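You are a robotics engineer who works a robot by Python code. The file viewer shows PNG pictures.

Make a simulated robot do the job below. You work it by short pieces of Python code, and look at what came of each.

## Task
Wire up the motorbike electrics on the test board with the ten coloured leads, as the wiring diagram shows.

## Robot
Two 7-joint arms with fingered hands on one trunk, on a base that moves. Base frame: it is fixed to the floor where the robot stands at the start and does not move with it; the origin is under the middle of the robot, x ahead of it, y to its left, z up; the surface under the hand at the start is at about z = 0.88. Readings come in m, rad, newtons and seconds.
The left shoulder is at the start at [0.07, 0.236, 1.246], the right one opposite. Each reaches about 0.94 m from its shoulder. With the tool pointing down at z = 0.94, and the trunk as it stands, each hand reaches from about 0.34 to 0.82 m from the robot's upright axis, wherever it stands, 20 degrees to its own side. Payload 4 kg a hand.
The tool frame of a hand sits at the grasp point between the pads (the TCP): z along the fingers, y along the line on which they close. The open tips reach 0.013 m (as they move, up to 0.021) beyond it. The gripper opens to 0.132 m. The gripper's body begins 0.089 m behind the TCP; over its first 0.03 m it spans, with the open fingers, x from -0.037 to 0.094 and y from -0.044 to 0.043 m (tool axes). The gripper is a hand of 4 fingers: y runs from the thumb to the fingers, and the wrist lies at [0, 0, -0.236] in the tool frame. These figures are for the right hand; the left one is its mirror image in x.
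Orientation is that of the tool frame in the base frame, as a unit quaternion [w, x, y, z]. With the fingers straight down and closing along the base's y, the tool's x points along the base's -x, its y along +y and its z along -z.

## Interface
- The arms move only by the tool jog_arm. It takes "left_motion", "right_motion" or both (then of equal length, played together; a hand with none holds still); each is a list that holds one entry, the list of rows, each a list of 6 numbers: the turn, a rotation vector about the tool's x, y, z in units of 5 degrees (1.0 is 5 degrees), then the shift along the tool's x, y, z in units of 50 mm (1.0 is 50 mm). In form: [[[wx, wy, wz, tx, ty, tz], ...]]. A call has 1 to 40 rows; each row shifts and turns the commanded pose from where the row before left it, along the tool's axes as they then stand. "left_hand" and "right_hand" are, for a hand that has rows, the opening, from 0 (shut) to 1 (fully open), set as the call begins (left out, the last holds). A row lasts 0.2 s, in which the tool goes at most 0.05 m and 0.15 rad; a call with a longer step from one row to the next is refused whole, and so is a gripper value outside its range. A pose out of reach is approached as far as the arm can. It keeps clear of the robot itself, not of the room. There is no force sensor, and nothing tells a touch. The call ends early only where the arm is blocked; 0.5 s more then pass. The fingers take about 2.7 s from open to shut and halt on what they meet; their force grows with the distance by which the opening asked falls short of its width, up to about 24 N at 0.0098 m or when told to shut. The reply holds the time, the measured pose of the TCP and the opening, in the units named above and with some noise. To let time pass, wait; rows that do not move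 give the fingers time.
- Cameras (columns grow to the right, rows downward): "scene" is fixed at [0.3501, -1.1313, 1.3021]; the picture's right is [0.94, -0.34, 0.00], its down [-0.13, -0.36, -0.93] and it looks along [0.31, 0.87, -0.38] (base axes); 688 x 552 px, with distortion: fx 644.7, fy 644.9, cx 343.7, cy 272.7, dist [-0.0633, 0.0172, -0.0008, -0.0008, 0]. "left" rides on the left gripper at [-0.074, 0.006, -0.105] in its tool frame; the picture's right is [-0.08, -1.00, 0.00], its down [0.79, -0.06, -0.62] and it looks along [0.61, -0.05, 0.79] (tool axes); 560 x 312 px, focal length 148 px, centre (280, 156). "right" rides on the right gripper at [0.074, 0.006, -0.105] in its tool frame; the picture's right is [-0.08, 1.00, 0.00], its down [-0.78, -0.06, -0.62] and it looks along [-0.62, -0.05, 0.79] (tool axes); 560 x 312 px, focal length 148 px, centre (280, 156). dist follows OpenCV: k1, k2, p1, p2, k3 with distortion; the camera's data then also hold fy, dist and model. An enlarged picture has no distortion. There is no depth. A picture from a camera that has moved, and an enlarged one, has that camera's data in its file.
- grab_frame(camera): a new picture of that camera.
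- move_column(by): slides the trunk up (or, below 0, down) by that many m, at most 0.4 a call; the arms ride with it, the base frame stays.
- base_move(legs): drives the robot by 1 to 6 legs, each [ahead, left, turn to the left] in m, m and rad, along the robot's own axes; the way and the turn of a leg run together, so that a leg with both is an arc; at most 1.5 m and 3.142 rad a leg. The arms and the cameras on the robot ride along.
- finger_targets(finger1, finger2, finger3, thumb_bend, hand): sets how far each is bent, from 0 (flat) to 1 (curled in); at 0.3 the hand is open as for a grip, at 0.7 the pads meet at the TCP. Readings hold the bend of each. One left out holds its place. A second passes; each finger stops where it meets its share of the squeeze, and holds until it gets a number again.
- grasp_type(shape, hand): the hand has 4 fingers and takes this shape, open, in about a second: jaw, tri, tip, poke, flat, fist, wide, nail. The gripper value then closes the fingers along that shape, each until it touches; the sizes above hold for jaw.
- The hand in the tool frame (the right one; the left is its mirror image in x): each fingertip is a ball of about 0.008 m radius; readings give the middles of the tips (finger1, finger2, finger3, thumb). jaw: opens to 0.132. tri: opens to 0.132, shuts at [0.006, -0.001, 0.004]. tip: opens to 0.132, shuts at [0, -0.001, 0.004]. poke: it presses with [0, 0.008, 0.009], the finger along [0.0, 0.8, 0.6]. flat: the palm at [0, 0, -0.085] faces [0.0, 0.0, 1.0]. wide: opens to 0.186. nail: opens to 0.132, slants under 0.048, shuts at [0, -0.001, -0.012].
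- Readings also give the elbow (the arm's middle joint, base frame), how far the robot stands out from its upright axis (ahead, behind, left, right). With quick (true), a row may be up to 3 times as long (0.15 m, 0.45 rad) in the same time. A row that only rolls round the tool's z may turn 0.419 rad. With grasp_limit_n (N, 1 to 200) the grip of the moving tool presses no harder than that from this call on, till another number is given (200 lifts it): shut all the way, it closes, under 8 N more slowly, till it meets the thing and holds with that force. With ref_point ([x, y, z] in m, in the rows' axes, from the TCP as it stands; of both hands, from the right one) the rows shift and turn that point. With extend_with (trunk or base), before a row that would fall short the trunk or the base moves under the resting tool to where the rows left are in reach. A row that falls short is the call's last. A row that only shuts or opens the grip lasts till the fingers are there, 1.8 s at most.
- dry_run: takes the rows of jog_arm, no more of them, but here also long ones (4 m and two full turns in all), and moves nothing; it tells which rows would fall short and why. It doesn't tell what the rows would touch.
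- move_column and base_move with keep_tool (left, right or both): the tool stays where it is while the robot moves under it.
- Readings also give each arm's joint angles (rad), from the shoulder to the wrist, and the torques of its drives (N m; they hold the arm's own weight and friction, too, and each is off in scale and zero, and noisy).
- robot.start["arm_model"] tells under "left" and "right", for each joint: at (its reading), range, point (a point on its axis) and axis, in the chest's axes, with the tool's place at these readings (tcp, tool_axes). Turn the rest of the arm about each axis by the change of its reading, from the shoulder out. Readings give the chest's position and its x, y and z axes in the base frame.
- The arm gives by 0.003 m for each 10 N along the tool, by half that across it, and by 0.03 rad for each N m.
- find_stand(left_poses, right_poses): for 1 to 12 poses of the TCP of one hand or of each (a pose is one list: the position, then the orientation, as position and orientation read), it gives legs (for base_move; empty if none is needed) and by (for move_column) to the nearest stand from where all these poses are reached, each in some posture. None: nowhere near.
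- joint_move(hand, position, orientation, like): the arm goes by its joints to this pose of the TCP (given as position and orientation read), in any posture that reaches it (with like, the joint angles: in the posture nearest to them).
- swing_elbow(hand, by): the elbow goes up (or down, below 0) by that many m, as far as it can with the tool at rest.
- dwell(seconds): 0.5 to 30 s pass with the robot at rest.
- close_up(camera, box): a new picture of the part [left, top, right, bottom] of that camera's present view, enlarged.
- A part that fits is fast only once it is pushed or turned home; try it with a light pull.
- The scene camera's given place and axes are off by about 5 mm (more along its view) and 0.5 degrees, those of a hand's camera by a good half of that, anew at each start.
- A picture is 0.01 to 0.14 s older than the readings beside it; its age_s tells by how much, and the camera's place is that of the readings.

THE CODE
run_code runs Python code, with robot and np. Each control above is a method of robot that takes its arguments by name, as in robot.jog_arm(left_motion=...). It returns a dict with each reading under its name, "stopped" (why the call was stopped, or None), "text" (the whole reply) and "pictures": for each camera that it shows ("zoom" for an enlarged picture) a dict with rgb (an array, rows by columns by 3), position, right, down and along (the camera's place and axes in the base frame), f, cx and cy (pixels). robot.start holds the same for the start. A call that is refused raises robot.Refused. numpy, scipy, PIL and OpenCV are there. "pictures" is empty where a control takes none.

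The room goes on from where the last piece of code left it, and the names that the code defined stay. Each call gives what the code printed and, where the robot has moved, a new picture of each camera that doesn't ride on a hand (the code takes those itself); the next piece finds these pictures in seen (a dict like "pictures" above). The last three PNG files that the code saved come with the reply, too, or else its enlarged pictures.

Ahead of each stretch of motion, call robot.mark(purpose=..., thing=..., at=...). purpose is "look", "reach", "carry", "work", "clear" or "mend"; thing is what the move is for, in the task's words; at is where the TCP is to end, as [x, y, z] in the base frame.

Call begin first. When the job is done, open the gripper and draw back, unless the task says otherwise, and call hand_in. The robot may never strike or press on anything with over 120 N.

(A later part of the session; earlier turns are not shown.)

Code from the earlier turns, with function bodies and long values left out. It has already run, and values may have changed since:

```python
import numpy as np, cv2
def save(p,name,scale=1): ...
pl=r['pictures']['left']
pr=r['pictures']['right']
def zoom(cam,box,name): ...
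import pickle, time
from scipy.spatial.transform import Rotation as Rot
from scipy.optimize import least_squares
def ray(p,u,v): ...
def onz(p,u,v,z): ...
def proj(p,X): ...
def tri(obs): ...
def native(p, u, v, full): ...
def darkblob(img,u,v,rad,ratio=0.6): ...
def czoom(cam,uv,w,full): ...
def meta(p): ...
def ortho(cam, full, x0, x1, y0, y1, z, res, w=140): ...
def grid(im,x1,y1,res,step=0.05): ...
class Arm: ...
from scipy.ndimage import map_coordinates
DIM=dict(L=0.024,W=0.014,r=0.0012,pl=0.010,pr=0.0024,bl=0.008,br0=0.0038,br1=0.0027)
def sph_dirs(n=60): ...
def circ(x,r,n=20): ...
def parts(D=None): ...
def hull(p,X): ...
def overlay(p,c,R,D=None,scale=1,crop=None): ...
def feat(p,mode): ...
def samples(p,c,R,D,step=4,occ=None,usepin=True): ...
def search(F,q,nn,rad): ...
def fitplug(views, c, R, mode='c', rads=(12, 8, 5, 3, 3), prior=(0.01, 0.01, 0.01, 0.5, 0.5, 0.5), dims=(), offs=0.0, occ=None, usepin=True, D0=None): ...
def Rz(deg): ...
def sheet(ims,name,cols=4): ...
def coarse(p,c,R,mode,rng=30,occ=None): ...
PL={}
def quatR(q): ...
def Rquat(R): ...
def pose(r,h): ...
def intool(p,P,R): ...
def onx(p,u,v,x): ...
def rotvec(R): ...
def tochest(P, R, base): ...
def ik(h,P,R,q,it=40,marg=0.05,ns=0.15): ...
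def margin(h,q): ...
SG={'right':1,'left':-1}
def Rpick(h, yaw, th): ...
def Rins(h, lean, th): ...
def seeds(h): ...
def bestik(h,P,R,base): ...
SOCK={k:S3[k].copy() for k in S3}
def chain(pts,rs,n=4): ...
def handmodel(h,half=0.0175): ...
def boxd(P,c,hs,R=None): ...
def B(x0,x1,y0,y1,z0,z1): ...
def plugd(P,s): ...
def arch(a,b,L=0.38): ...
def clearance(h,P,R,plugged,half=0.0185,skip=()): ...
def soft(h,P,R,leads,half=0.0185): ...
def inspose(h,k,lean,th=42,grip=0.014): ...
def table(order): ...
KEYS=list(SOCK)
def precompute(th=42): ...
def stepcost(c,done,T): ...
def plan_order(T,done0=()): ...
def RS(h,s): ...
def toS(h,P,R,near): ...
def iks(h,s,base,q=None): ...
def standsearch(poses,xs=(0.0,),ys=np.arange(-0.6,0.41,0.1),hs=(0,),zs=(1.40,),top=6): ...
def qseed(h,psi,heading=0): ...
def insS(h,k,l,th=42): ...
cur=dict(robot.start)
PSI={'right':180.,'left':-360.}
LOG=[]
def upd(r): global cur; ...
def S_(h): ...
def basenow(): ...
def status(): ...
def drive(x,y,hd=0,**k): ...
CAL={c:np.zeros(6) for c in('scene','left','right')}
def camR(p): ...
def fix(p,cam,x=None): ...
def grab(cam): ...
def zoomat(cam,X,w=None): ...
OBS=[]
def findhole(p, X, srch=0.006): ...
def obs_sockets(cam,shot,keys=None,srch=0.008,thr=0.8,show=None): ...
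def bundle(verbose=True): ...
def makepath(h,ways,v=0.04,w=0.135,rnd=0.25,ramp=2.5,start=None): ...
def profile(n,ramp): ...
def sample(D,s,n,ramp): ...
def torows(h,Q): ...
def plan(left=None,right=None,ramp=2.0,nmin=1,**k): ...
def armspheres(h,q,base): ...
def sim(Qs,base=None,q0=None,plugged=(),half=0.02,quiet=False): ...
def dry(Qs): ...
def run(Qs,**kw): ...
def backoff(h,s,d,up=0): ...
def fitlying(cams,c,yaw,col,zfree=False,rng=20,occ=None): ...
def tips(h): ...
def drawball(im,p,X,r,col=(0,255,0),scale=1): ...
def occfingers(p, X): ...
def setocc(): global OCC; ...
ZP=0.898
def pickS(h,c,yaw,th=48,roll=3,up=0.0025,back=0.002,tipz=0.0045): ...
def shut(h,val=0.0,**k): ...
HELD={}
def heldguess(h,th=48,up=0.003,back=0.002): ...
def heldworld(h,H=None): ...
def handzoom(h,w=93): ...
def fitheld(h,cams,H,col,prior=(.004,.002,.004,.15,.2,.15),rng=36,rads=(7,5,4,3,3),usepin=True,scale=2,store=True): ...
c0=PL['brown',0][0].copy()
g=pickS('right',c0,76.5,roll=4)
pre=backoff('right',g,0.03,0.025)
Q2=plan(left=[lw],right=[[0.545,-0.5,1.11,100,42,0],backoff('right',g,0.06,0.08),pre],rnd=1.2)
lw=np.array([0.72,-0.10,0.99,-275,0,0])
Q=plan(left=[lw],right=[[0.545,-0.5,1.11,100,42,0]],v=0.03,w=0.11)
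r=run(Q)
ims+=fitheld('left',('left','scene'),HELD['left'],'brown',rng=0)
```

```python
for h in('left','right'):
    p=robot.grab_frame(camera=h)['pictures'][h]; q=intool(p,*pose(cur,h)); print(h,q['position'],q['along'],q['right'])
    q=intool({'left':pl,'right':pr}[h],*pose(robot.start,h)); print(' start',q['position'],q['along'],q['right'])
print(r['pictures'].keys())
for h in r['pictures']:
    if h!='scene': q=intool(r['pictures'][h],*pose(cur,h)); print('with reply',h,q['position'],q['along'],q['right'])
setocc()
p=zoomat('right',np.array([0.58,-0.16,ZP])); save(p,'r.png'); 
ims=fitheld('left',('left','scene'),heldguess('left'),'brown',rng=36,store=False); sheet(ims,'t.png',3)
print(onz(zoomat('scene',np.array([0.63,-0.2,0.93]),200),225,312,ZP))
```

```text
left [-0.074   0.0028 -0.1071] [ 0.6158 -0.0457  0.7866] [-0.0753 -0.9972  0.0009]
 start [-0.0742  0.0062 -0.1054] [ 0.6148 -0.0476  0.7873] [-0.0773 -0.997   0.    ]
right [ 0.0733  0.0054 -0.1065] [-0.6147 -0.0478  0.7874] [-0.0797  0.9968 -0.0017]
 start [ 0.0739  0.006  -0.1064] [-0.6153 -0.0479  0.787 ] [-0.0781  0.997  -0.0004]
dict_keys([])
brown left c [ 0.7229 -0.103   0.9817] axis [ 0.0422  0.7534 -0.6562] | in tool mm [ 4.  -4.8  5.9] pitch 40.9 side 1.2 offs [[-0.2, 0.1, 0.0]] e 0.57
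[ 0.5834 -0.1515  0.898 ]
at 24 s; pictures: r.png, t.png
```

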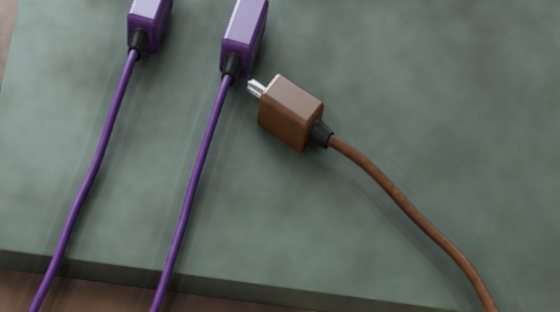

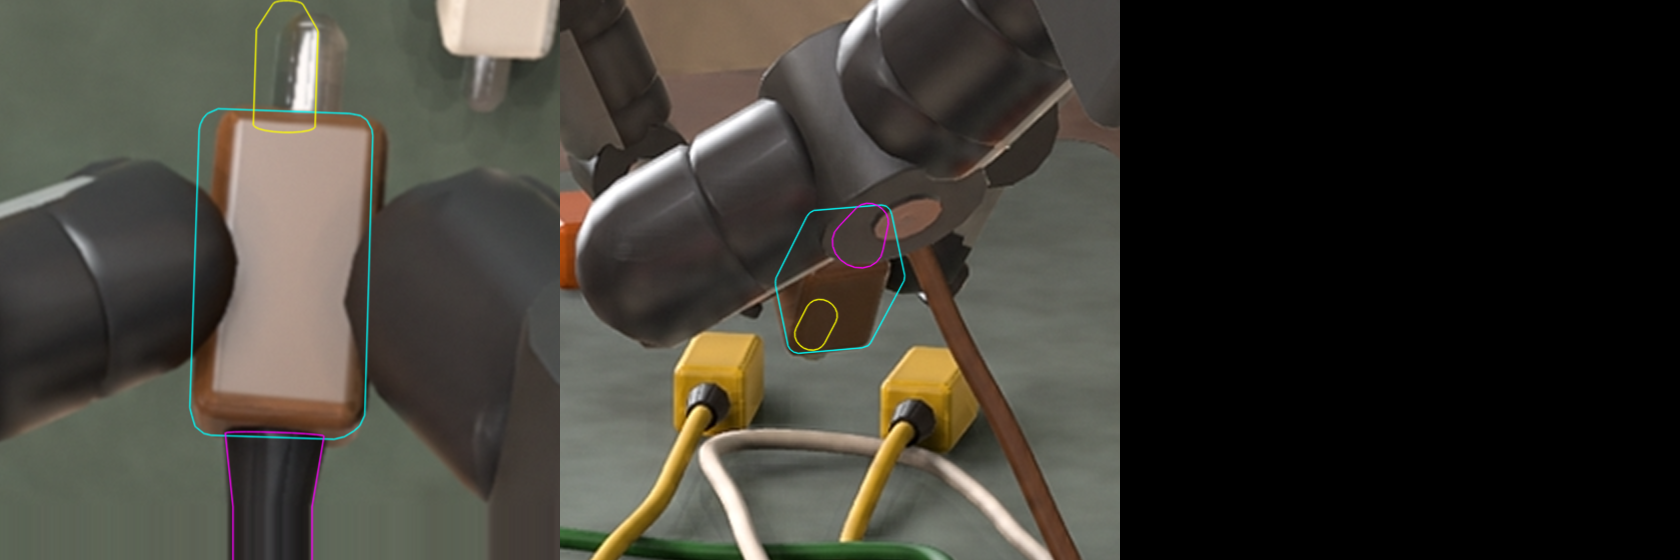

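```python
RGB={'red':(200,35,30),'green':(40,110,45),'blue':(40,70,140),'yellow':(200,160,30),'orange':(190,80,30),'brown':(120,70,40),'purple':(130,70,170),'pink':(220,130,145)}
def chroma(x): lg=np.log(np.asarray(x,np.float32)+12); return lg-lg.mean(-1,keepdims=True)
def feat(p,col):
    im=cv2.GaussianBlur(p['rgb'].astype(np.float32),(0,0),0.8); I=np.log(im.mean(2)+12)
    if col=='white': s=I*0.8+chroma(im)@np.array([1,-0.5,-0.5],np.float32)*1.5
    elif col=='black': s=-I
    else:
        d=chroma(RGB[col])-chroma((90,96,92)); n=np.linalg.norm(d); s=chroma(im)@(d/n); s=np.minimum(s,0.8*n)/n*0.8
    return np.stack([s,I],-1).astype(np.float32)
def search(F,q,nn,rad,kind):
    s=np.arange(-rad-1.5,rad+1.6,0.5); pts=q[:,None]+s[None,:,None]*nn[:,None]
    V=np.stack([map_coordinates(F[...,c],[pts[...,1],pts[...,0]],order=1,mode='nearest') for c in range(2)],-1)
    G=V[:,:-6]-V[:,6:]; g=np.where(kind[:,None]==0,np.maximum(G[...,0],0),np.minimum(np.abs(G[...,1]),0.3)*0.5); ss=s[3:-3]
    gw=g*np.exp(-0.5*(ss/(rad*0.9))**2)
    i=np.clip(gw.argmax(1),1,len(ss)-2); r_=np.arange(len(q))
    a,b,c=g[r_,i-1],g[r_,i],g[r_,i+1]; den=a-2*b+c
    dl=np.where(den<-1e-6,0.5*(a-c)/np.minimum(den,-1e-6),0).clip(-1,1)
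    H,W=F.shape[:2]; ok=(q[:,0]>2)&(q[:,0]<W-3)&(q[:,1]>2)&(q[:,1]<H-3)
    return ss[i]+dl*0.5,b*ok
def coarse(p,c,R,col,rng=30,occ=None,score=False):
    F=cv2.GaussianBlur(feat(p,col)[...,0],(0,0),1.5); S=[s for s in samples(p,c,R,DIM,step=3,occ=(None if occ is None else (lambda q,X:occ(p,X)))) if s[0]==0]
    if not S: return proj(p,c)[0]
    q=np.array([s[4] for s in S]); nn=np.array([s[5] for s in S])
    gx=cv2.Sobel(F,cv2.CV_32F,1,0,ksize=3)/8; gy=cv2.Sobel(F,cv2.CV_32F,0,1,ksize=3)/8
    H,W=F.shape[:2]; sh=np.arange(-rng,rng+1); sc_=np.zeros((len(sh),len(sh)))
    for (u,v),n in zip(np.round(q).astype(int),nn):
        uu=np.clip(u+sh,0,W-1); vv=np.clip(v+sh,0,H-1)
        sc_+=np.clip(-(gx[np.ix_(vv,uu)]*n[0]+gy[np.ix_(vv,uu)]*n[1]),-0.01,0.06)
    i,j=np.unravel_index(sc_.argmax(),sc_.shape); uv=proj(p,c)[0]+[sh[j],sh[i]]
    return (uv,sc_.max()/len(q)) if score else uv
def fitplug(views,c,R,col,rads=(12,8,5,3,3),prior=(0.01,0.01,0.01,0.5,0.5,0.5),dims=(),offs=0.0004,occ=None,usepin=True,pts=()):
    # pts: (view, point in the plug frame, pixel) picked by eye
    D=dict(DIM); c0,R0=c.copy(),R.copy(); Fs=[feat(p,col) for p in views]; nv=len(views); PP=np.vstack(parts(D)[:2])
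    x=np.r_[np.zeros(6),[D[k] for k in dims],np.zeros(3*(nv-1))]
    def unpack(x):
        Dd=dict(D); Dd.update({k:x[6+i] for i,k in enumerate(dims)})
        O=[np.zeros(3)]+[x[6+len(dims)+3*i:9+len(dims)+3*i] for i in range(nv-1)]
        return c0+R0@x[:3],R0@Rot.from_rotvec(x[3:6]).as_matrix(),Dd,O
    for rad in rads:
        c,R,Dd,O=unpack(x); M=[]
        for vi,(p,F) in enumerate(zip(views,Fs)):
            S=samples(p,c+O[vi],R,Dd,step=3,occ=(None if occ is None else (lambda q,X,p=p:occ(p,X))),usepin=usepin)
            if not S: M.append(None); continue
            q=np.array([s[4] for s in S]); nn=np.array([s[5] for s in S]); kind=np.array([s[0] for s in S])
            d,g=search(F,q,nn,rad,kind); w=np.clip(g/0.25,0,1)*(g>0.05)
            n0=len(parts(Dd)[0]); I=np.array([s[1]+n0*s[0] for s in S]); J=np.array([s[2]+n0*s[0] for s in S]); T=np.array([s[3] for s in S])[:,None]
            M.append((I,J,T,q+nn*d[:,None],nn,w))
        def res(x):
            c,R,Dd,O=unpack(x); P=np.vstack(parts(Dd)[:2]) if dims else PP; out=[]
            for vi,p in enumerate(views):
                if M[vi] is None: continue
                I,J,T,tq,nn,w=M[vi]
                uv=proj(p,P[I]@R.T+c+O[vi])*(1-T)+proj(p,P[J]@R.T+c+O[vi])*T
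                e=((uv-tq)*nn).sum(1); s=max(0.8,rad/4)
                out.append(w*np.sign(e)*s*np.sqrt(np.log1p((e/s)**2)))
            for vi,X,uv in pts: out.append(2*(proj(views[vi],R@np.array(X)+c+O[vi])[0]-uv))
            out.append(x[:6]/np.array(prior)*2); out.append(x[6+len(dims):]/max(offs,1e-6)*2)
            return np.concatenate(out)
        x=least_squares(res,x,x_scale=np.r_[[1e-3]*3,[0.05]*3,[1e-3]*(len(x)-6)],max_nfev=20).x
    c,R,Dd,O=unpack(x); r=res(x)
    return c,R,Dd,O,np.sqrt(np.mean(r**2))
MOUNT={}
for h in('left','right'):
    s=SG[h]; al=np.array([-s*0.6148,-0.0477,0.7873]); ri=np.array([-0.0776,s*0.997,0]); U,_,V=np.linalg.svd(np.stack([ri,np.cross(al,ri),al],1))
    MOUNT[h]=(np.array([s*0.074,0.006,-0.1054]),U@V)
TOOL={}
def settle(t=1.2):
    time.sleep(t)
    for h in('left','right'):
        p=robot.grab_frame(camera=h)['pictures'][h]; U,_,V=np.linalg.svd(camR(p)); R=U@V@MOUNT[h][1].T; P=p['position']-R@MOUNT[h][0]
        cur[h+'_position']=P; cur[h+'_orientation']=Rquat(R)
def run(Qs,wait=1.2,**kw):
    rows={h:torows(h,Q) for h,Q in Qs.items()}; n=len(next(iter(rows.values()))); k=int(np.ceil(n/40)); cut=np.linspace(0,n,k+1).astype(int)
    for a,b in zip(cut[:-1],cut[1:]):
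        for h in Qs: PSI[h]=Qs[h][b][3]
        r=upd(robot.jog_arm(**{h+'_motion':[rows[h][a:b]] for h in rows},**kw))
        if r.get('stopped'): break
    s0={h:S_(h) for h in Qs}; settle(wait)
    for h in Qs:
        d=S_(h)-Qs[h][-1]; print(h,'at',S_(h).round(4),'err mm',(d[:3]*1000).round(1),'deg',d[3:].round(2),'settled',((S_(h)-s0[h])[:3]*1000).round(1),'open',cur[h+'_opening'],'t',cur['time_s'])
    return r
def fitlying(cams,c,yaw,col,zfree=False,rng=20,occ=occfingers,yaws=(0,),tilt=.03):
    V=[zoomat(k,c) for k in cams]; setocc()
    best=max(((coarse(V[0],c,Rz(yaw+d),col,rng if cams[0]=='scene' else rng*2,occ,True),yaw+d) for d in yaws),key=lambda t:t[0][1]); yaw=best[1]
    c1=onz(V[0],*best[0][0],c[2])
    c1,R1,_,O,e=fitplug(V,c1,Rz(yaw),col,rads=(8,6,4,3,3),prior=(.01,.01,.01 if zfree else .0003,tilt,tilt,.3),occ=occ,usepin=False)
    ang=Rot.from_matrix(R1).as_euler('ZYX',degrees=True); print(col,c1,ang.round(1),'offs',np.round(np.array(O[1:])*1000,1).tolist(),'e %.2f'%e)
    return c1,ang[0],[overlay(p,c1+o,R1,scale=2,crop=400) for p,o in zip(V,O)]
def fitheld(h,cams,H,col,prior=(.004,.002,.004,.1,.15,.15),rng=36,rads=(7,5,4,3,3),usepin=True,scale=2,store=True,dims=()):
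    setocc(); c,R=heldworld(h,H)
    V=[handzoom(h) if k==h else zoomat(k,c) for k in cams]; global LASTV; LASTV=V
    if rng:
        uv=coarse(V[0],c,R,col,rng,occfingers); o,d=ray(V[0],*uv); c=o+d*np.linalg.norm(c-o)
    c1,R1,D,O,e=fitplug(V,c,R,col,rads=rads,prior=prior,occ=occfingers,usepin=usepin,dims=dims)
    P,Rt=pose(cur,h); ct=Rt.T@(c1-P); Rp=Rt.T@R1; a=Rp[:,0]
    print(col,h,'c',c1,'axis',R1[:,0],'| in tool mm',(ct*1000).round(1),'pitch %.1f side %.1f'%(np.degrees(np.arctan2(a[2],a[0]*SG[h])),np.degrees(np.arcsin(a[1]))),'offs',np.round(np.array(O[1:])*1000,1).tolist(),'e %.2f'%e,[round(D[k],5) for k in dims])
    if store: HELD[h]=(ct,Rp)
    return [overlay(p,c1+o,R1,D,scale=scale,crop=480) for p,o,k in zip(V,O,cams)]
settle(0.1)
ims=fitheld('left',('left',),heldguess('left'),'brown')
ims+=fitheld('left',('left','scene'),HELD['left'],'brown',rng=0)
c0,yaw0,im=fitlying(('scene','right','left'),np.array([0.5834,-0.1515,ZP]),135,'brown',True,yaws=(-10,0,10)); sheet(ims+im,'t.png',3)
for ya in (yaw0,):
    g=pickS('right',c0,ya,roll=4)
    for y in(-0.5,-0.42,-0.3): print(y,[iks('right',g,(x,y,np.radians(hd),1.43))[0].__round__(2) for x,hd in((0.03,0),(0.08,0),(0.03,15),(0.03,30))])
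```

```text
brown left c [ 0.7236 -0.1043  0.9798] axis [ 0.1013  0.643  -0.7591] | in tool mm [ 5.  -2.8  9.6] pitch 49.3 side -2.6 offs [] e 0.34 []
brown left c [ 0.7236 -0.1044  0.9797] axis [ 0.1007  0.6362 -0.7649] | in tool mm [ 5.1 -2.8  9.7] pitch 49.8 side -2.6 offs [[-0.1, 0.0, -0.0]] e 0.28 []
brown [ 0.5832 -0.154   0.8985] [148.5  -0.6   0.9] offs [[-0.1, -0.2, -0.2], [0.3, -0.1, -0.2]] e 0.53
-0.5 [-1, -1, -1, -1]
-0.42 [-1, -1, -1, -1]
-0.3 [-1, -1, -1, np.float64(0.41)]
at 24 s; pictures: t.png
```

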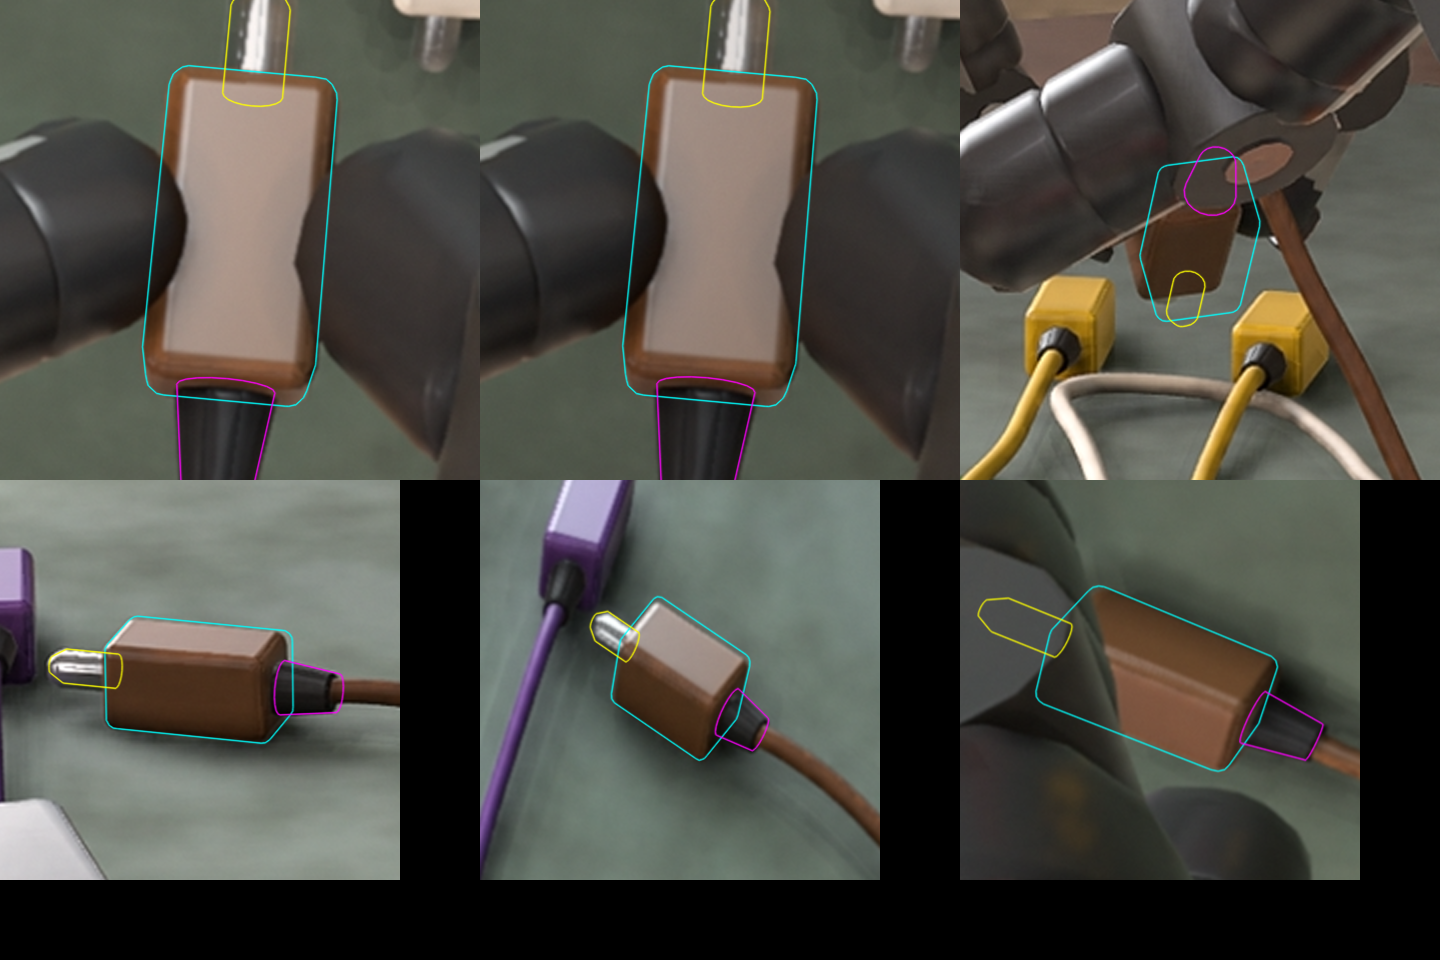

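```python
LM={}
def obs_plugs(cam,shot,keys,rng=14):
    full=grab(cam); H,W=full['rgb'].shape[:2]; ims=[]; setocc()
    for key in keys:
        c,yaw=PL[key]; c=np.r_[c[:2],ZP] if key not in LM else LM[key]
        if (c-full['position'])@full['along']<0.03: continue
        uv=proj(full,c)[0]
        if not(12<uv[0]<W-12 and 12<uv[1]<H-12) or occfingers(full,c): continue
        p=zoomat(cam,c); uv,scv=coarse(p,c,Rz(yaw),key[0],rng if cam=='scene' else 2*rng,None,True); o,d=ray(p,*uv); c1=o+d*np.linalg.norm(c-o)
        c1,R1,_,_,e=fitplug([p],c1,Rz(yaw),key[0],rads=(5,4,3,3),prior=(.02,.02,.02,.01,.01,.1),usepin=False,occ=occfingers)
        uv=proj(p,c1)[0]; ok=e<0.5 and scv>0.03
        PEND[cam,shot,key]=(p['raw'],uv,np.linalg.norm(c1-o),ok,p,R1)
        im=cv2.resize(overlay(p,c1,R1,scale=1,crop=200),None,fx=1,fy=1); cv2.putText(im,'%s%d %.2f %.3f'%(key+(e,scv)),(2,12),0,0.4,(0,255,0) if ok else (255,0,0)); ims.append(im)
    return ims
PEND={}
keys=[k for k in PL if k[0] not in('brown',)]
for k in keys:
    if k[0]!='purple': 
        PL[k]=(np.r_[PL[k][0][:2]+[0.004,0.005],ZP],PL[k][1])
sheet(obs_plugs('scene','s',keys),'a.png',6); sheet(obs_plugs('left','l3',keys),'b.png',6); sheet(obs_plugs('right','r3',keys)+obs_sockets('right','r3',srch=0.004,thr=0.9),'c.png',6)
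```

```text
at 24 s; pictures: a.png, b.png, c.png
```

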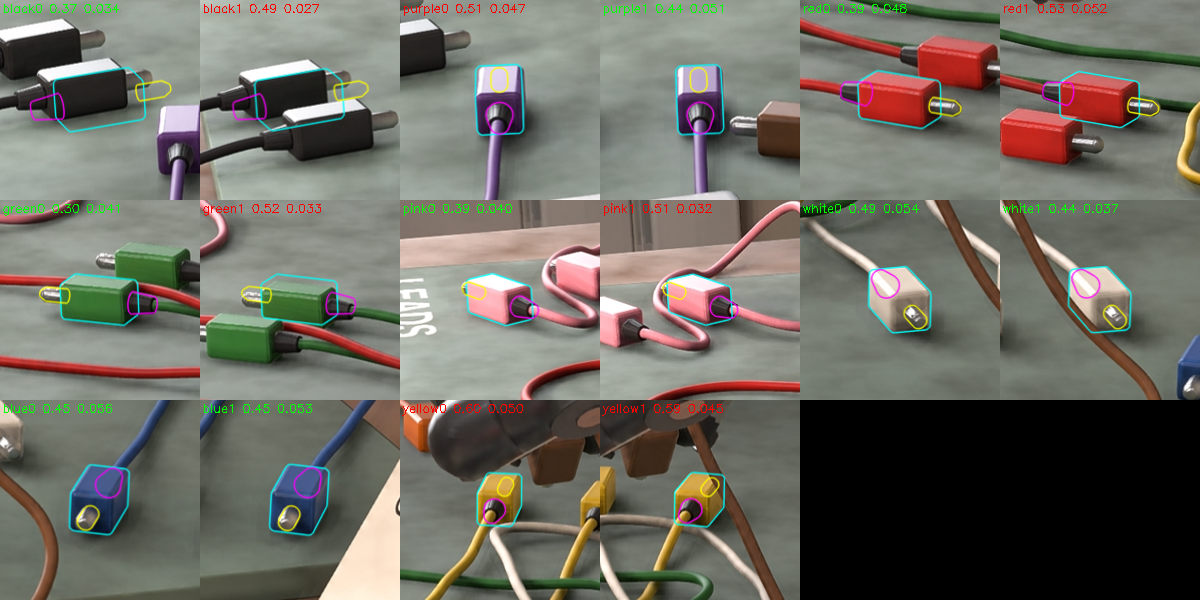

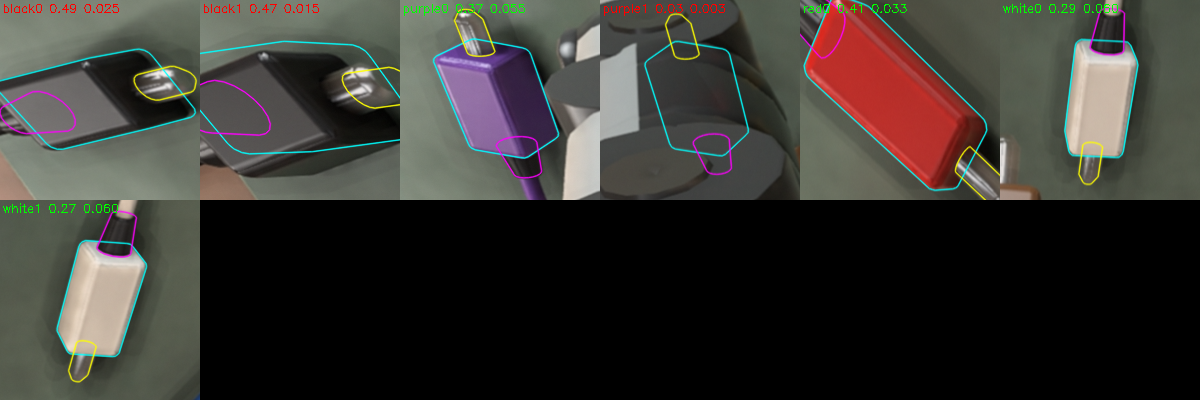

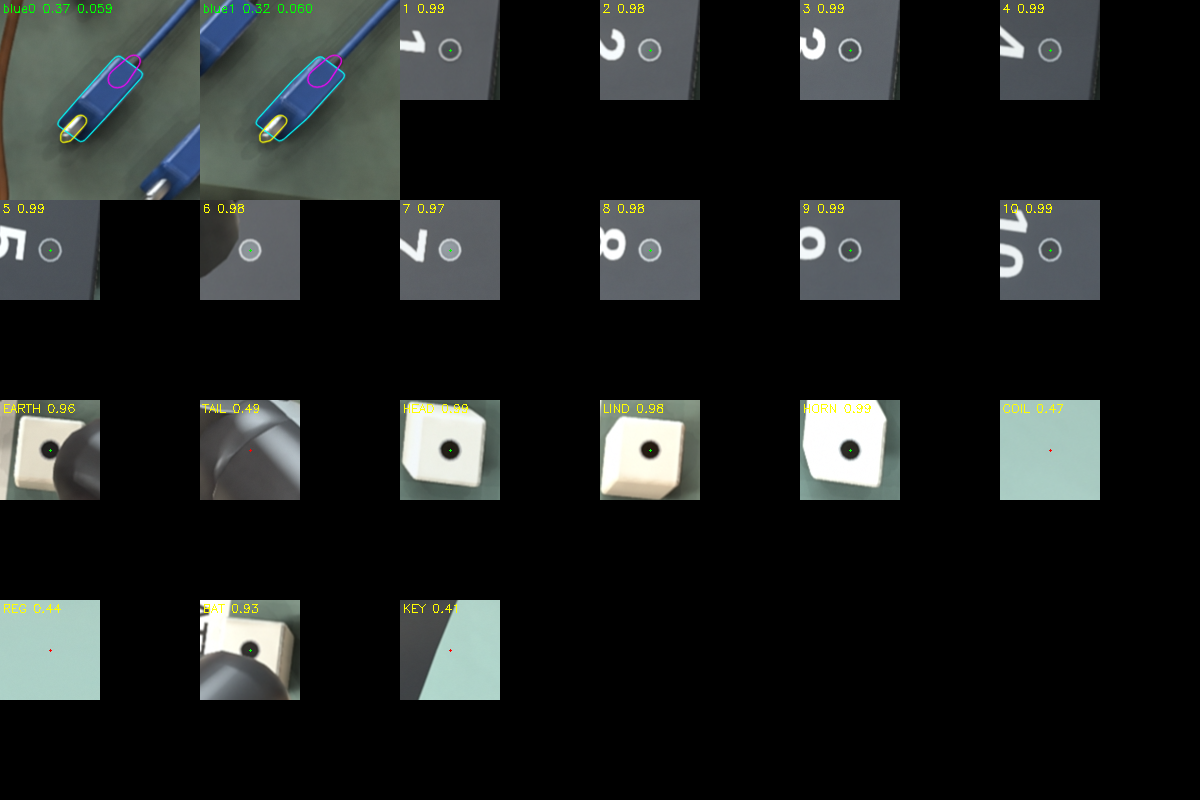

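```python
OBS=[o for o in OBS if not(o[1]=='r3' and o[2] in('BAT','EARTH'))]
def addlm(cam,shot,keys):
    for k in keys:
        raw,uv,*_=PEND[cam,shot,k]; OBS.append((cam,shot,k,raw,uv[0],uv[1]))
        if k not in LM: LM[k]=onz(fix(raw,cam),*uv,ZP)
addlm('scene','s',[('purple',0),('red',0),('white',0),('white',1),('blue',0),('blue',1)])
addlm('left','l3',[('purple',0),('red',0),('white',0),('white',1)]); addlm('right','r3',[('blue',0),('blue',1)])
def bundle(verbose=True):
    global ZP
    cams=list(CAL); shots=sorted({o[1] for o in OBS if o[0]!='scene'}); KK=KEYS+list(LM); nk=len(KK); n0=18+3*nk
    x0=np.r_[np.concatenate([CAL[c] for c in cams]),np.concatenate([SOCK[k] for k in KEYS]+list(LM.values())),np.zeros(6*len(shots))]
    U=[np.linalg.svd(camR(o[3])) for o in OBS]; Rr=np.array([u[0]@u[2] for u in U]); Pp=np.array([o[3]['position'] for o in OBS])
    ci=np.array([cams.index(o[0]) for o in OBS]); ki=np.array([KK.index(o[2]) for o in OBS]); si=np.array([shots.index(o[1]) if o[0]!='scene' else len(shots) for o in OBS])
    xy=np.array([[(o[4]-o[3]['cx'])/o[3]['f'],(o[5]-o[3]['cy'])/o[3]['f']] for o in OBS]); f=np.array([o[3]['f'] for o in OBS])[:,None]
    sg=np.where(ki<20,0.3,1.0)[:,None]
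    def parts_(x):
        C=x[:18].reshape(3,6); X=x[18:n0].reshape(nk,3); N=np.vstack([x[n0:].reshape(-1,6),np.zeros(6)])
        d=C[ci]+N[si]; Q=np.einsum('nij,ni->nj',Rr,X[ki]-Pp)-d[:,:3]; Q=Rot.from_rotvec(-d[:,3:]).apply(Q)
        return (Q[:,:2]/Q[:,2:]-xy)*f,C,X,N
    sig=np.array([[.005]*3+[.009]*3,[.003]*3+[.005]*3,[.003]*3+[.005]*3])
    def res(x):
        e,C,X,N=parts_(x); e=(e/sg).ravel(); e=np.sign(e)*2*np.sqrt(np.log1p((e/2)**2))
        return np.r_[e,(C/sig).ravel(),(N[:-1]/np.array([.0003]*3+[.001]*3)).ravel(),(X[:20,2]-X[:20,2].mean())/0.0001,(X[20:,2]-X[20:,2].mean())/0.0002]
    s=least_squares(res,x0,x_scale=1e-3); e,C,X,N=parts_(s.x)
    cov=np.linalg.inv(s.jac.T@s.jac); sd=np.sqrt(np.diag(cov))
    for i,c in enumerate(cams): CAL[c]=C[i].copy()
    for i,k in enumerate(KK): (SOCK if i<20 else LM)[k]=X[i].copy()
    ZP=float(X[20:,2].mean())
    if verbose:
        for i,c in enumerate(cams): print(c,(C[i]*1000).round(1),'sd',(sd[i*6:i*6+6]*1000).round(1))
        for i,sh in enumerate(shots): print(sh,(si==i).sum(),'rms',np.sqrt((e[si==i]**2).mean()).round(2),(N[i]*1000).round(1))
        print('scene rms',np.sqrt((e[si==len(shots)]**2).mean()).round(2),'socket1',SOCK['1'],'sd',(sd[18:21]*1000).round(2),'ZP',round(ZP,4))
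    return e
e=bundle()
for (cam,shot,k),v in PEND.items():
    if k in LM and v[3]: print(cam,k,'depth ratio %.3f'%(np.linalg.norm(LM[k]-fix(v[0],cam)['position'])/v[2]))
for k in [('purple',0),('white',0),('white',1)]:
    p=fix({**PEND['left','l3',k][0],'rgb':PEND['left','l3',k][4]['rgb']},'left')
    c1,R1,D,O,e=fitplug([p],LM[k],PEND['left','l3',k][5],k[0],rads=(4,3,3),prior=(.0002,.0002,.0002,.005,.005,.1),dims=('L','W','r'),usepin=False); print(k,{a:round(float(D[a]),5) for a in('L','W','r')},e)
ims=fitheld('left',('left','scene'),HELD['left'],'brown',rng=10,dims=('L','W')); sheet(ims,'t.png',2)
```

```text
scene [-1.8  3.6  5.9  0.6  3.6 -9.9] sd [0.9 0.8 1.4 0.4 1.  0.6]
left [-0.9  0.   2.   1.4 -0.1  6.3] sd [0.6 1.  0.9 1.4 1.2 1.3]
right [3.8 0.3 3.4 0.9 0.1 0.5] sd [0.5 0.6 1.1 0.8 0.8 1.1]
l1 20 rms 0.11 [ 0.1  0.1 -0.  -0.3  0.1  0.2]
l3 4 rms 0.17 [-0.1 -0.1  0.   0.3 -0.1  0. ]
r0 18 rms 0.08 [-0.3  0.1  0.3 -1.  -0.1  0.3]
r1 20 rms 0.14 [ 0.1  0.  -0.5  0.6 -0.9  0.7]
r2 17 rms 0.09 [ 0.1  0.4  0.3 -0.6  0.8 -0.8]
r3 15 rms 0.19 [ 0.1 -0.5  0.   1.   0.2 -0.3]
scene rms 0.17 socket1 [ 0.5398 -0.5327  0.9148] sd [0.44 0.59 0.97] ZP 0.895
scene ('red', 0) depth ratio 0.989
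scene ('white', 0) depth ratio 0.987
scene ('white', 1) depth ratio 0.996
scene ('blue', 0) depth ratio 0.987
scene ('blue', 1) depth ratio 0.989
left ('purple', 0) depth ratio 0.981
left ('red', 0) depth ratio 0.992
left ('white', 0) depth ratio 1.002
left ('white', 1) depth ratio 1.001
right ('blue', 0) depth ratio 0.980
right ('blue', 1) depth ratio 0.975
('purple', 0) {'L': 0.02389, 'W': 0.01319, 'r': 0.00223} 0.4271314190397565
('white', 0) {'L': 0.02433, 'W': 0.01325, 'r': 0.00217} 0.30051352450722496
('white', 1) {'L': 0.02446, 'W': 0.01338, 'r': 0.00232} 0.35894847440567845
brown left c [ 0.7229 -0.1013  0.9792] axis [ 0.1018  0.6377 -0.7635] | in tool mm [ 2.  -1.7 10.2] pitch 49.7 side -2.7 offs [[-0.2, 0.1, -0.0]] e 0.30 [np.float64(0.02335), np.float64(0.01268)]
at 24 s; pictures: t.png
```

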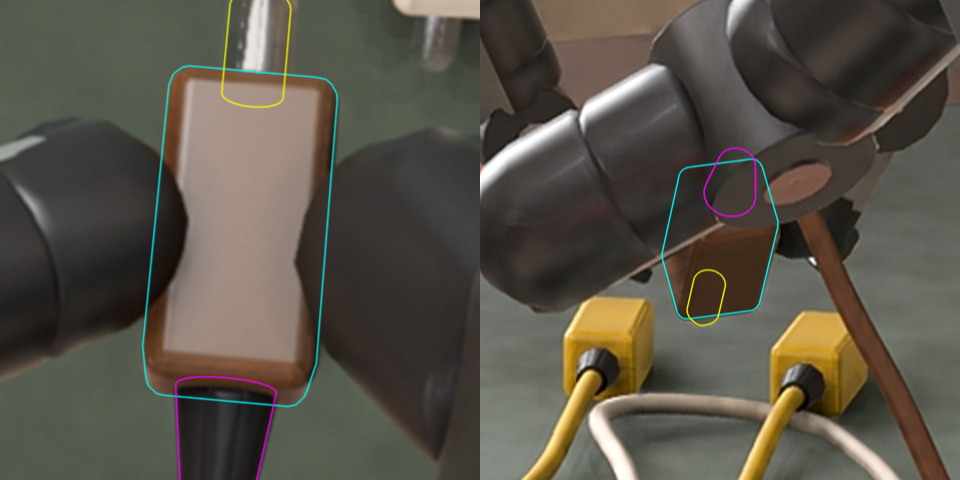

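```python
ims=[]
for h,cam,i in [('right','scene',1),('right','scene',0),('right','right',1),('right','right',3),('right','right',0),('left','left',1),('left','left',3),('left','left',0)]:
    T_=tips(h); p=zoomat(cam,T_[i]); im=cv2.resize(p['rgb'],None,fx=2,fy=2,interpolation=cv2.INTER_CUBIC); drawball(im,p,T_[i],0.009 if i==3 else 0.008,scale=2)
    q=(proj(p,T_[i])[0]+.5)*2-.5; ims.append(cv2.getRectSubPix(im,(360,360),(float(q[0]),float(q[1]))))
sheet(ims,'t.png',4)
for L_ in LOG[-6:]: print(L_['right_fingertips'],L_['right_position'],L_['right_orientation'])
print(cur['right_position'])
```

```text
[[0.0235, 0.1029, -0.0119], [-0.0002, 0.0184, 0.0045], [-0.0226, 0.1033, -0.0122], [-0.0005, -0.0212, 0.0035]] [0.5389, -0.6213, 1.1314] [-0.255, 0.512, 0.804, 0.163]
[[0.0235, 0.1029, -0.0119], [-0.0002, 0.0184, 0.0045], [-0.0226, 0.1033, -0.0122], [-0.0005, -0.0212, 0.0035]] [0.5388, -0.6215, 1.1315] [-0.255, 0.513, 0.804, 0.164]
[[0.0235, 0.1029, -0.0119], [-0.0002, 0.0184, 0.0045], [-0.0226, 0.1033, -0.0122], [-0.0005, -0.0212, 0.0035]] [0.5389, -0.6214, 1.1315] [-0.255, 0.513, 0.804, 0.164]
[[0.0235, 0.1029, -0.0119], [-0.0002, 0.0184, 0.0045], [-0.0226, 0.1033, -0.0122], [-0.0005, -0.0212, 0.0035]] [0.5391, -0.6214, 1.1315] [-0.256, 0.511, 0.804, 0.164]
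[[0.0235, 0.1029, -0.0119], [-0.0002, 0.0184, 0.0045], [-0.0226, 0.1033, -0.0122], [-0.0005, -0.0212, 0.0035]] [0.5387, -0.6214, 1.1317] [-0.256, 0.511, 0.804, 0.164]
[[0.0235, 0.1029, -0.0119], [-0.0002, 0.0184, 0.0045], [-0.0226, 0.1033, -0.0122], [-0.0005, -0.0212, 0.0035]] [ 0.5457 -0.5002  1.1095] [-0.2737951952574576, 0.6010949660514777, 0.7142792366672366, 0.23135731003703588]
[ 0.5457 -0.5002  1.1095]
at 24 s; pictures: t.png
```

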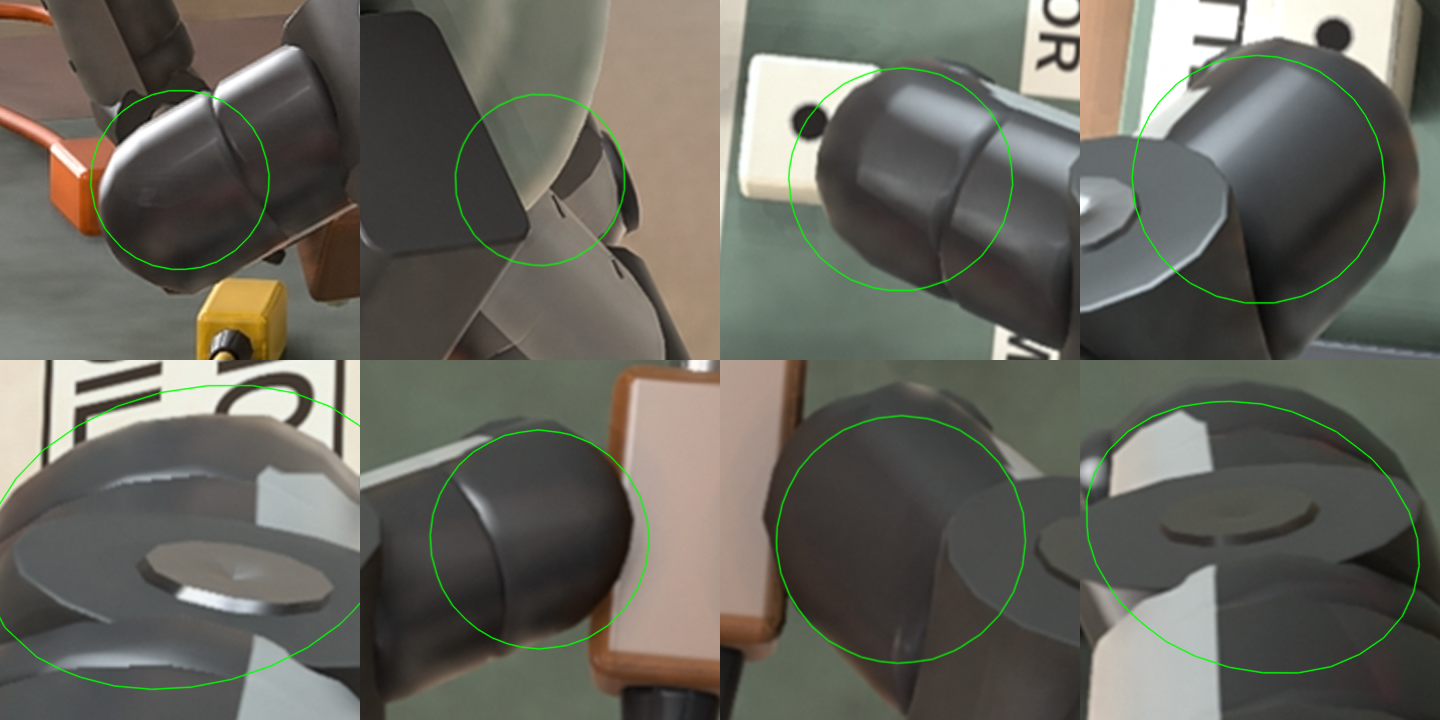

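```python
BALL=[]  # cam, raw meta, world point (by the tool's pose), u, v, sigma m
for h,cam,i,d,sg_ in [('right','scene',1,(8,24),.0007),('right','right',1,(28,-6),.0006),('right','right',3,(33,-12),.0007),('right','right',0,(-3,31),.001),('left','left',1,(-12,-13),.001),('left','left',3,(-10,-28),.001)]:
    T_=tips(h); p=zoomat(cam,T_[i]); q=proj(p,T_[i])[0]+np.array(d)/2; BALL.append((cam,p['raw'],T_[i],q[0],q[1],sg_))
def ballres(C,cams):
    out=[]
    for cam,raw,X,u,v,s_ in BALL:
        p=fix(raw,cam,C[cams.index(cam)]); out.append((proj(p,X)[0]-[u,v])/p['f']*((X-p['position'])@p['along'])/s_)
    return np.concatenate(out)
import inspect
def bundle(verbose=True,shot=(.0005,.0012)):
    global ZP
    cams=list(CAL); shots=sorted({o[1] for o in OBS if o[0]!='scene'}); KK=KEYS+list(LM); nk=len(KK); n0=18+3*nk
    x0=np.r_[np.concatenate([CAL[c] for c in cams]),np.concatenate([SOCK[k] for k in KEYS]+list(LM.values())),np.zeros(6*len(shots))]
    U=[np.linalg.svd(camR(o[3])) for o in OBS]; Rr=np.array([u[0]@u[2] for u in U]); Pp=np.array([o[3]['position'] for o in OBS])
    ci=np.array([cams.index(o[0]) for o in OBS]); ki=np.array([KK.index(o[2]) for o in OBS]); si=np.array([shots.index(o[1]) if o[0]!='scene' else len(shots) for o in OBS])
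    xy=np.array([[(o[4]-o[3]['cx'])/o[3]['f'],(o[5]-o[3]['cy'])/o[3]['f']] for o in OBS]); f=np.array([o[3]['f'] for o in OBS])[:,None]
    sg=np.where(ki<20,0.3,1.0)[:,None]
    def parts_(x):
        C=x[:18].reshape(3,6); X=x[18:n0].reshape(nk,3); N=np.vstack([x[n0:].reshape(-1,6),np.zeros(6)])
        d=C[ci]+N[si]; Q=np.einsum('nij,ni->nj',Rr,X[ki]-Pp)-d[:,:3]; Q=Rot.from_rotvec(-d[:,3:]).apply(Q)
        return (Q[:,:2]/Q[:,2:]-xy)*f,C,X,N
    sig=np.array([[.005]*3+[.009]*3,[.003]*3+[.005]*3,[.003]*3+[.005]*3])
    def res(x):
        e,C,X,N=parts_(x); e=(e/sg).ravel(); e=np.sign(e)*2*np.sqrt(np.log1p((e/2)**2))
        return np.r_[e,(C/sig).ravel(),(N[:-1]/np.array([shot[0]]*3+[shot[1]]*3)).ravel(),(X[:20,2]-X[:20,2].mean())/0.0001,(X[20:,2]-X[20:,2].mean())/0.0002,ballres(C,cams)]
    s=least_squares(res,x0,x_scale=1e-3); e,C,X,N=parts_(s.x)
    cov=np.linalg.inv(s.jac.T@s.jac); sd=np.sqrt(np.diag(cov))
    for i,c in enumerate(cams): CAL[c]=C[i].copy()
    for i,k in enumerate(KK): (SOCK if i<20 else LM)[k]=X[i].copy()
    ZP=float(X[20:,2].mean())
    if verbose:
        for i,c in enumerate(cams): print(c,(C[i]*1000).round(1),'sd',(sd[i*6:i*6+6]*1000).round(1))
        for i,sh in enumerate(shots): print(sh,(si==i).sum(),'rms',np.sqrt((e[si==i]**2).mean()).round(2),(N[i]*1000).round(1))
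        print('scene rms',np.sqrt((e[si==len(shots)]**2).mean()).round(2),'socket1',SOCK['1'],'sd',(sd[18:21]*1000).round(2),'ZP',round(ZP,4)); print('balls',ballres(C,cams).round(1))
    return e
e=bundle()
ims=fitheld('left',('left','scene'),HELD['left'],'brown',rng=10,dims=('L','W'))
```

```text
scene [-2.6  2.   3.7  0.6  4.3 -9.6] sd [0.9 0.5 1.  0.4 1.  0.6]
left [-0.2  1.7  0.7  1.6 -0.8  6.6] sd [0.5 0.6 0.7 1.5 1.3 1.5]
right [ 2.3  1.   1.2  0.7 -0.2  1. ] sd [0.3 0.3 0.6 0.8 0.9 1.1]
l1 20 rms 0.11 [ 0.6  0.4  0.  -0.4  0.5  0.5]
l3 4 rms 0.19 [-0.7 -0.3  0.   0.5 -0.6 -0.2]
r0 18 rms 0.08 [ 0.1  0.3  0.4 -0.9 -0.3  0.3]
r1 20 rms 0.13 [ 0.3 -0.  -0.8  0.4 -0.9  0.9]
r2 17 rms 0.09 [ 0.3  0.6  0.3 -0.2  1.  -0.6]
r3 15 rms 0.16 [ 0.4 -0.5 -0.   0.6  0.9 -0.2]
scene rms 0.17 socket1 [ 0.5389 -0.5339  0.917 ] sd [0.4  0.42 0.55] ZP 0.8969
balls [-0.4 -0.5 -1.3 -0.2 -0.7  0.5 -0.5 -1.9  0.4 -0.6  0.   0.5]
brown left c [ 0.7234 -0.1017  0.9813] axis [ 0.1011  0.6313 -0.7689] | in tool mm [ 2.4 -2.3  8.1] pitch 50.2 side -2.6 offs [[-0.7, 0.2, -0.1]] e 0.46 [np.float64(0.02334), np.float64(0.01265)]
at 24 s; pictures: 583_zoom.png, 585_zoom.png, 587_zoom.png
```

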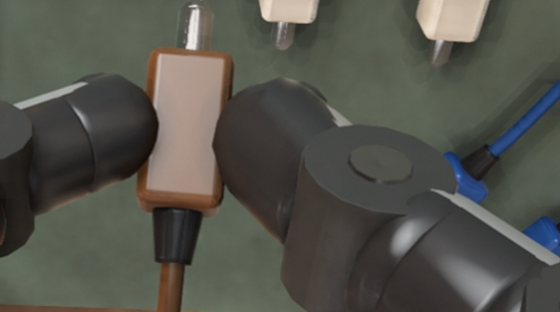

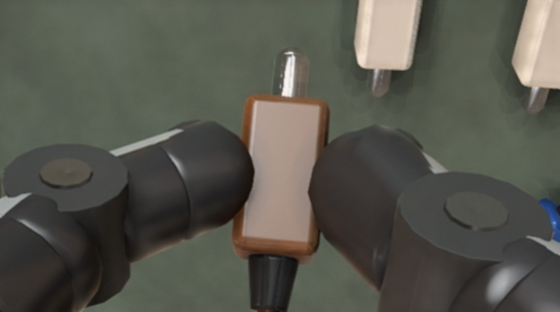

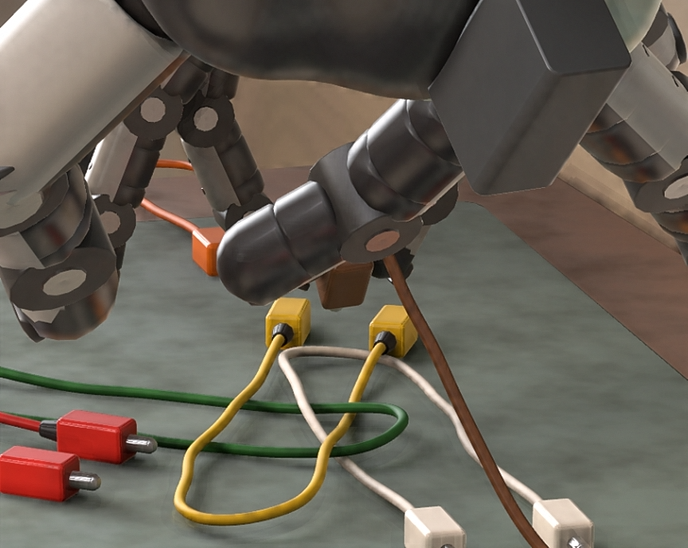

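```python
DIM.update(L=0.0237,W=0.01285,r=0.0018)
robot.mark(purpose='carry',thing='brown lead',at=[0.64,-0.17,1.27])
Q=plan(left=[[0.68,-0.12,1.12,-270,0,0],[0.63,-0.15,1.27,-262,0,0]],v=0.025,rnd=2,ramp=3); sim(Q); d=dry(Q)
if 'every row is in reach' in d['text']:
    r=run(Q,wait=2)
    save(grab('right'),'r.png',2); save(grab('left'),'l.png',2)
```

```text
left rows 15 joint margin [0.33 0.32 0.28 0.23 0.19 0.15 0.12 0.09 0.06 0.04 0.03 0.02 0.02 0.02 0.03 0.04 0.04] clear 0.094 bench at 0 q [ 2.17  0.54 -2.17  1.38 -1.42  0.55 -0.7 ]
arm-arm 0.310 at 15, end 0.310
dry: every row is in reach
left fingertips at the last pose, as now bent (base frame): [[0.54, -0.14, 1.27], [0.62, -0.152, 1.265], [0.556, -0.184, 1.267], [0.645, -0.148, 1.267]]
left at [   0.6308   -0.1508    1.2688 -261.817     0.0161    0.0843] err mm [ 0.8 -0.8 -1.2] deg [0.18 0.02 0.08] settled [ 1.4  1.7 -1.1] open 0.0102 t 27.6
at 29 s; pictures: scene, r.png, l.png
```

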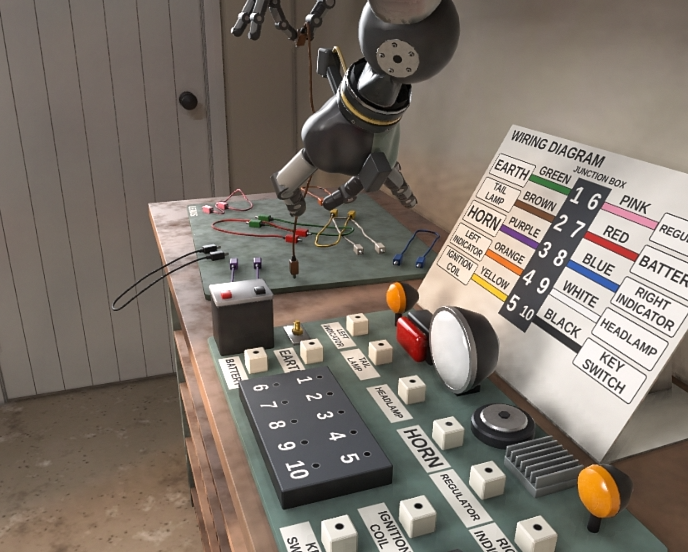

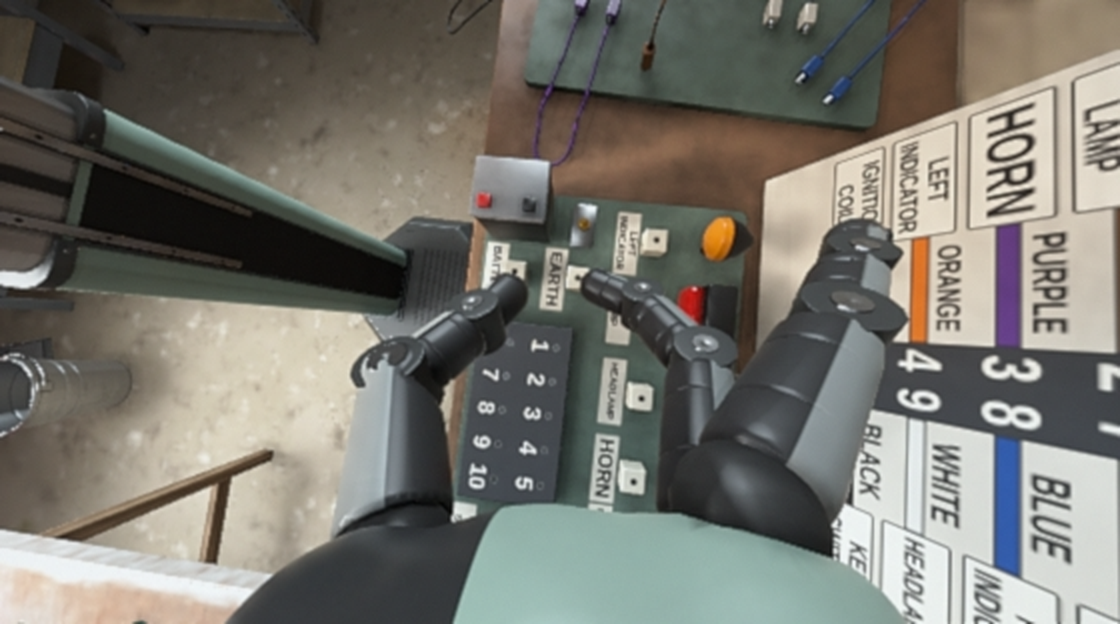

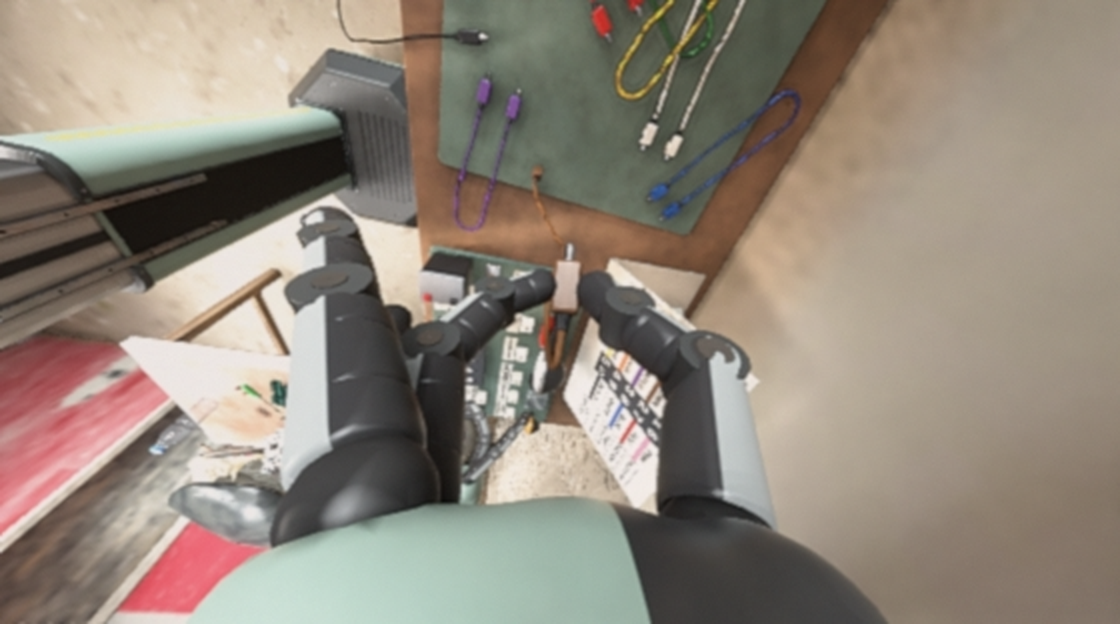

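```python
settle(0.5)
c,e=tri([(grab('scene'),294,268),(grab('right'),324,28),(grab('left'),268.5,87)]); print(c,e)
def Rhang(az):  # pin down, top face towards azimuth az
    u=Rz(az)[:,0]; a=np.array([0,0,-1.]); return np.stack([a,np.cross(u,a),u],1)
def fithang(cams,c,col,azs=range(0,90,15),R=None,rng=24,rads=(8,6,4,3,3)):
    setocc(); V=[zoomat(k,c) for k in cams]; global LASTV; LASTV=V
    R_=Rhang(20) if R is None else R
    if rng:
        uvs=[coarse(p,c,R_,col,rng if k=='scene' else int(rng*1.5),occfingers) for p,k in zip(V,cams)]
        c,e=tri([(p,*uv) for p,uv in zip(V,uvs)]); print('tri',c,np.round(e,4))
    res=[fitplug(V,c,Ri,col,rads=rads,prior=(.01,.01,.01,.3,.3,.3),occ=occfingers) for Ri in ([Rhang(a) for a in azs] if R is None else [R])]
    c1,R1,D,O,e=min(res,key=lambda t:t[4]); az=np.degrees(np.arctan2(R1[1,2],R1[0,2]))
    print([(round(np.degrees(np.arctan2(t[1][1,2],t[1][0,2]))%90),round(t[4],2)) for t in res])
    print(col,'c',c1,'axis',R1[:,0],'az %.1f'%az,'offs',np.round(np.array(O[1:])*1000,1).tolist(),'e %.2f'%e)
    return c1,R1,[overlay(p,c1+o,R1,scale=2,crop=400) for p,o in zip(V,O)]
c,Rh,ims=fithang(('scene','right','left'),c,'brown'); sheet(ims,'t.png',3)
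save(zoomat('scene',np.array([0.62,-0.18,1.1]),400),'z.png')
```

```text
[ 0.6057 -0.191   0.9104] [np.float64(0.0009625764685440602), np.float64(0.0009886829943610677), np.float64(0.00037890122114239087)]
tri [ 0.6055 -0.1901  0.9111] [0.0005 0.0005 0.0002]
[(86, np.float64(0.53)), (86, np.float64(0.55)), (86, np.float64(0.59)), (64, np.float64(0.63)), (65, np.float64(0.61)), (86, np.float64(0.54))]
brown c [ 0.6062 -0.1906  0.9118] axis [ 0.0548  0.1005 -0.9934] az -4.3 offs [[-0.7, -0.1, -0.2], [-0.4, 0.3, -0.1]] e 0.53
at 29 s; pictures: t.png, z.png
```

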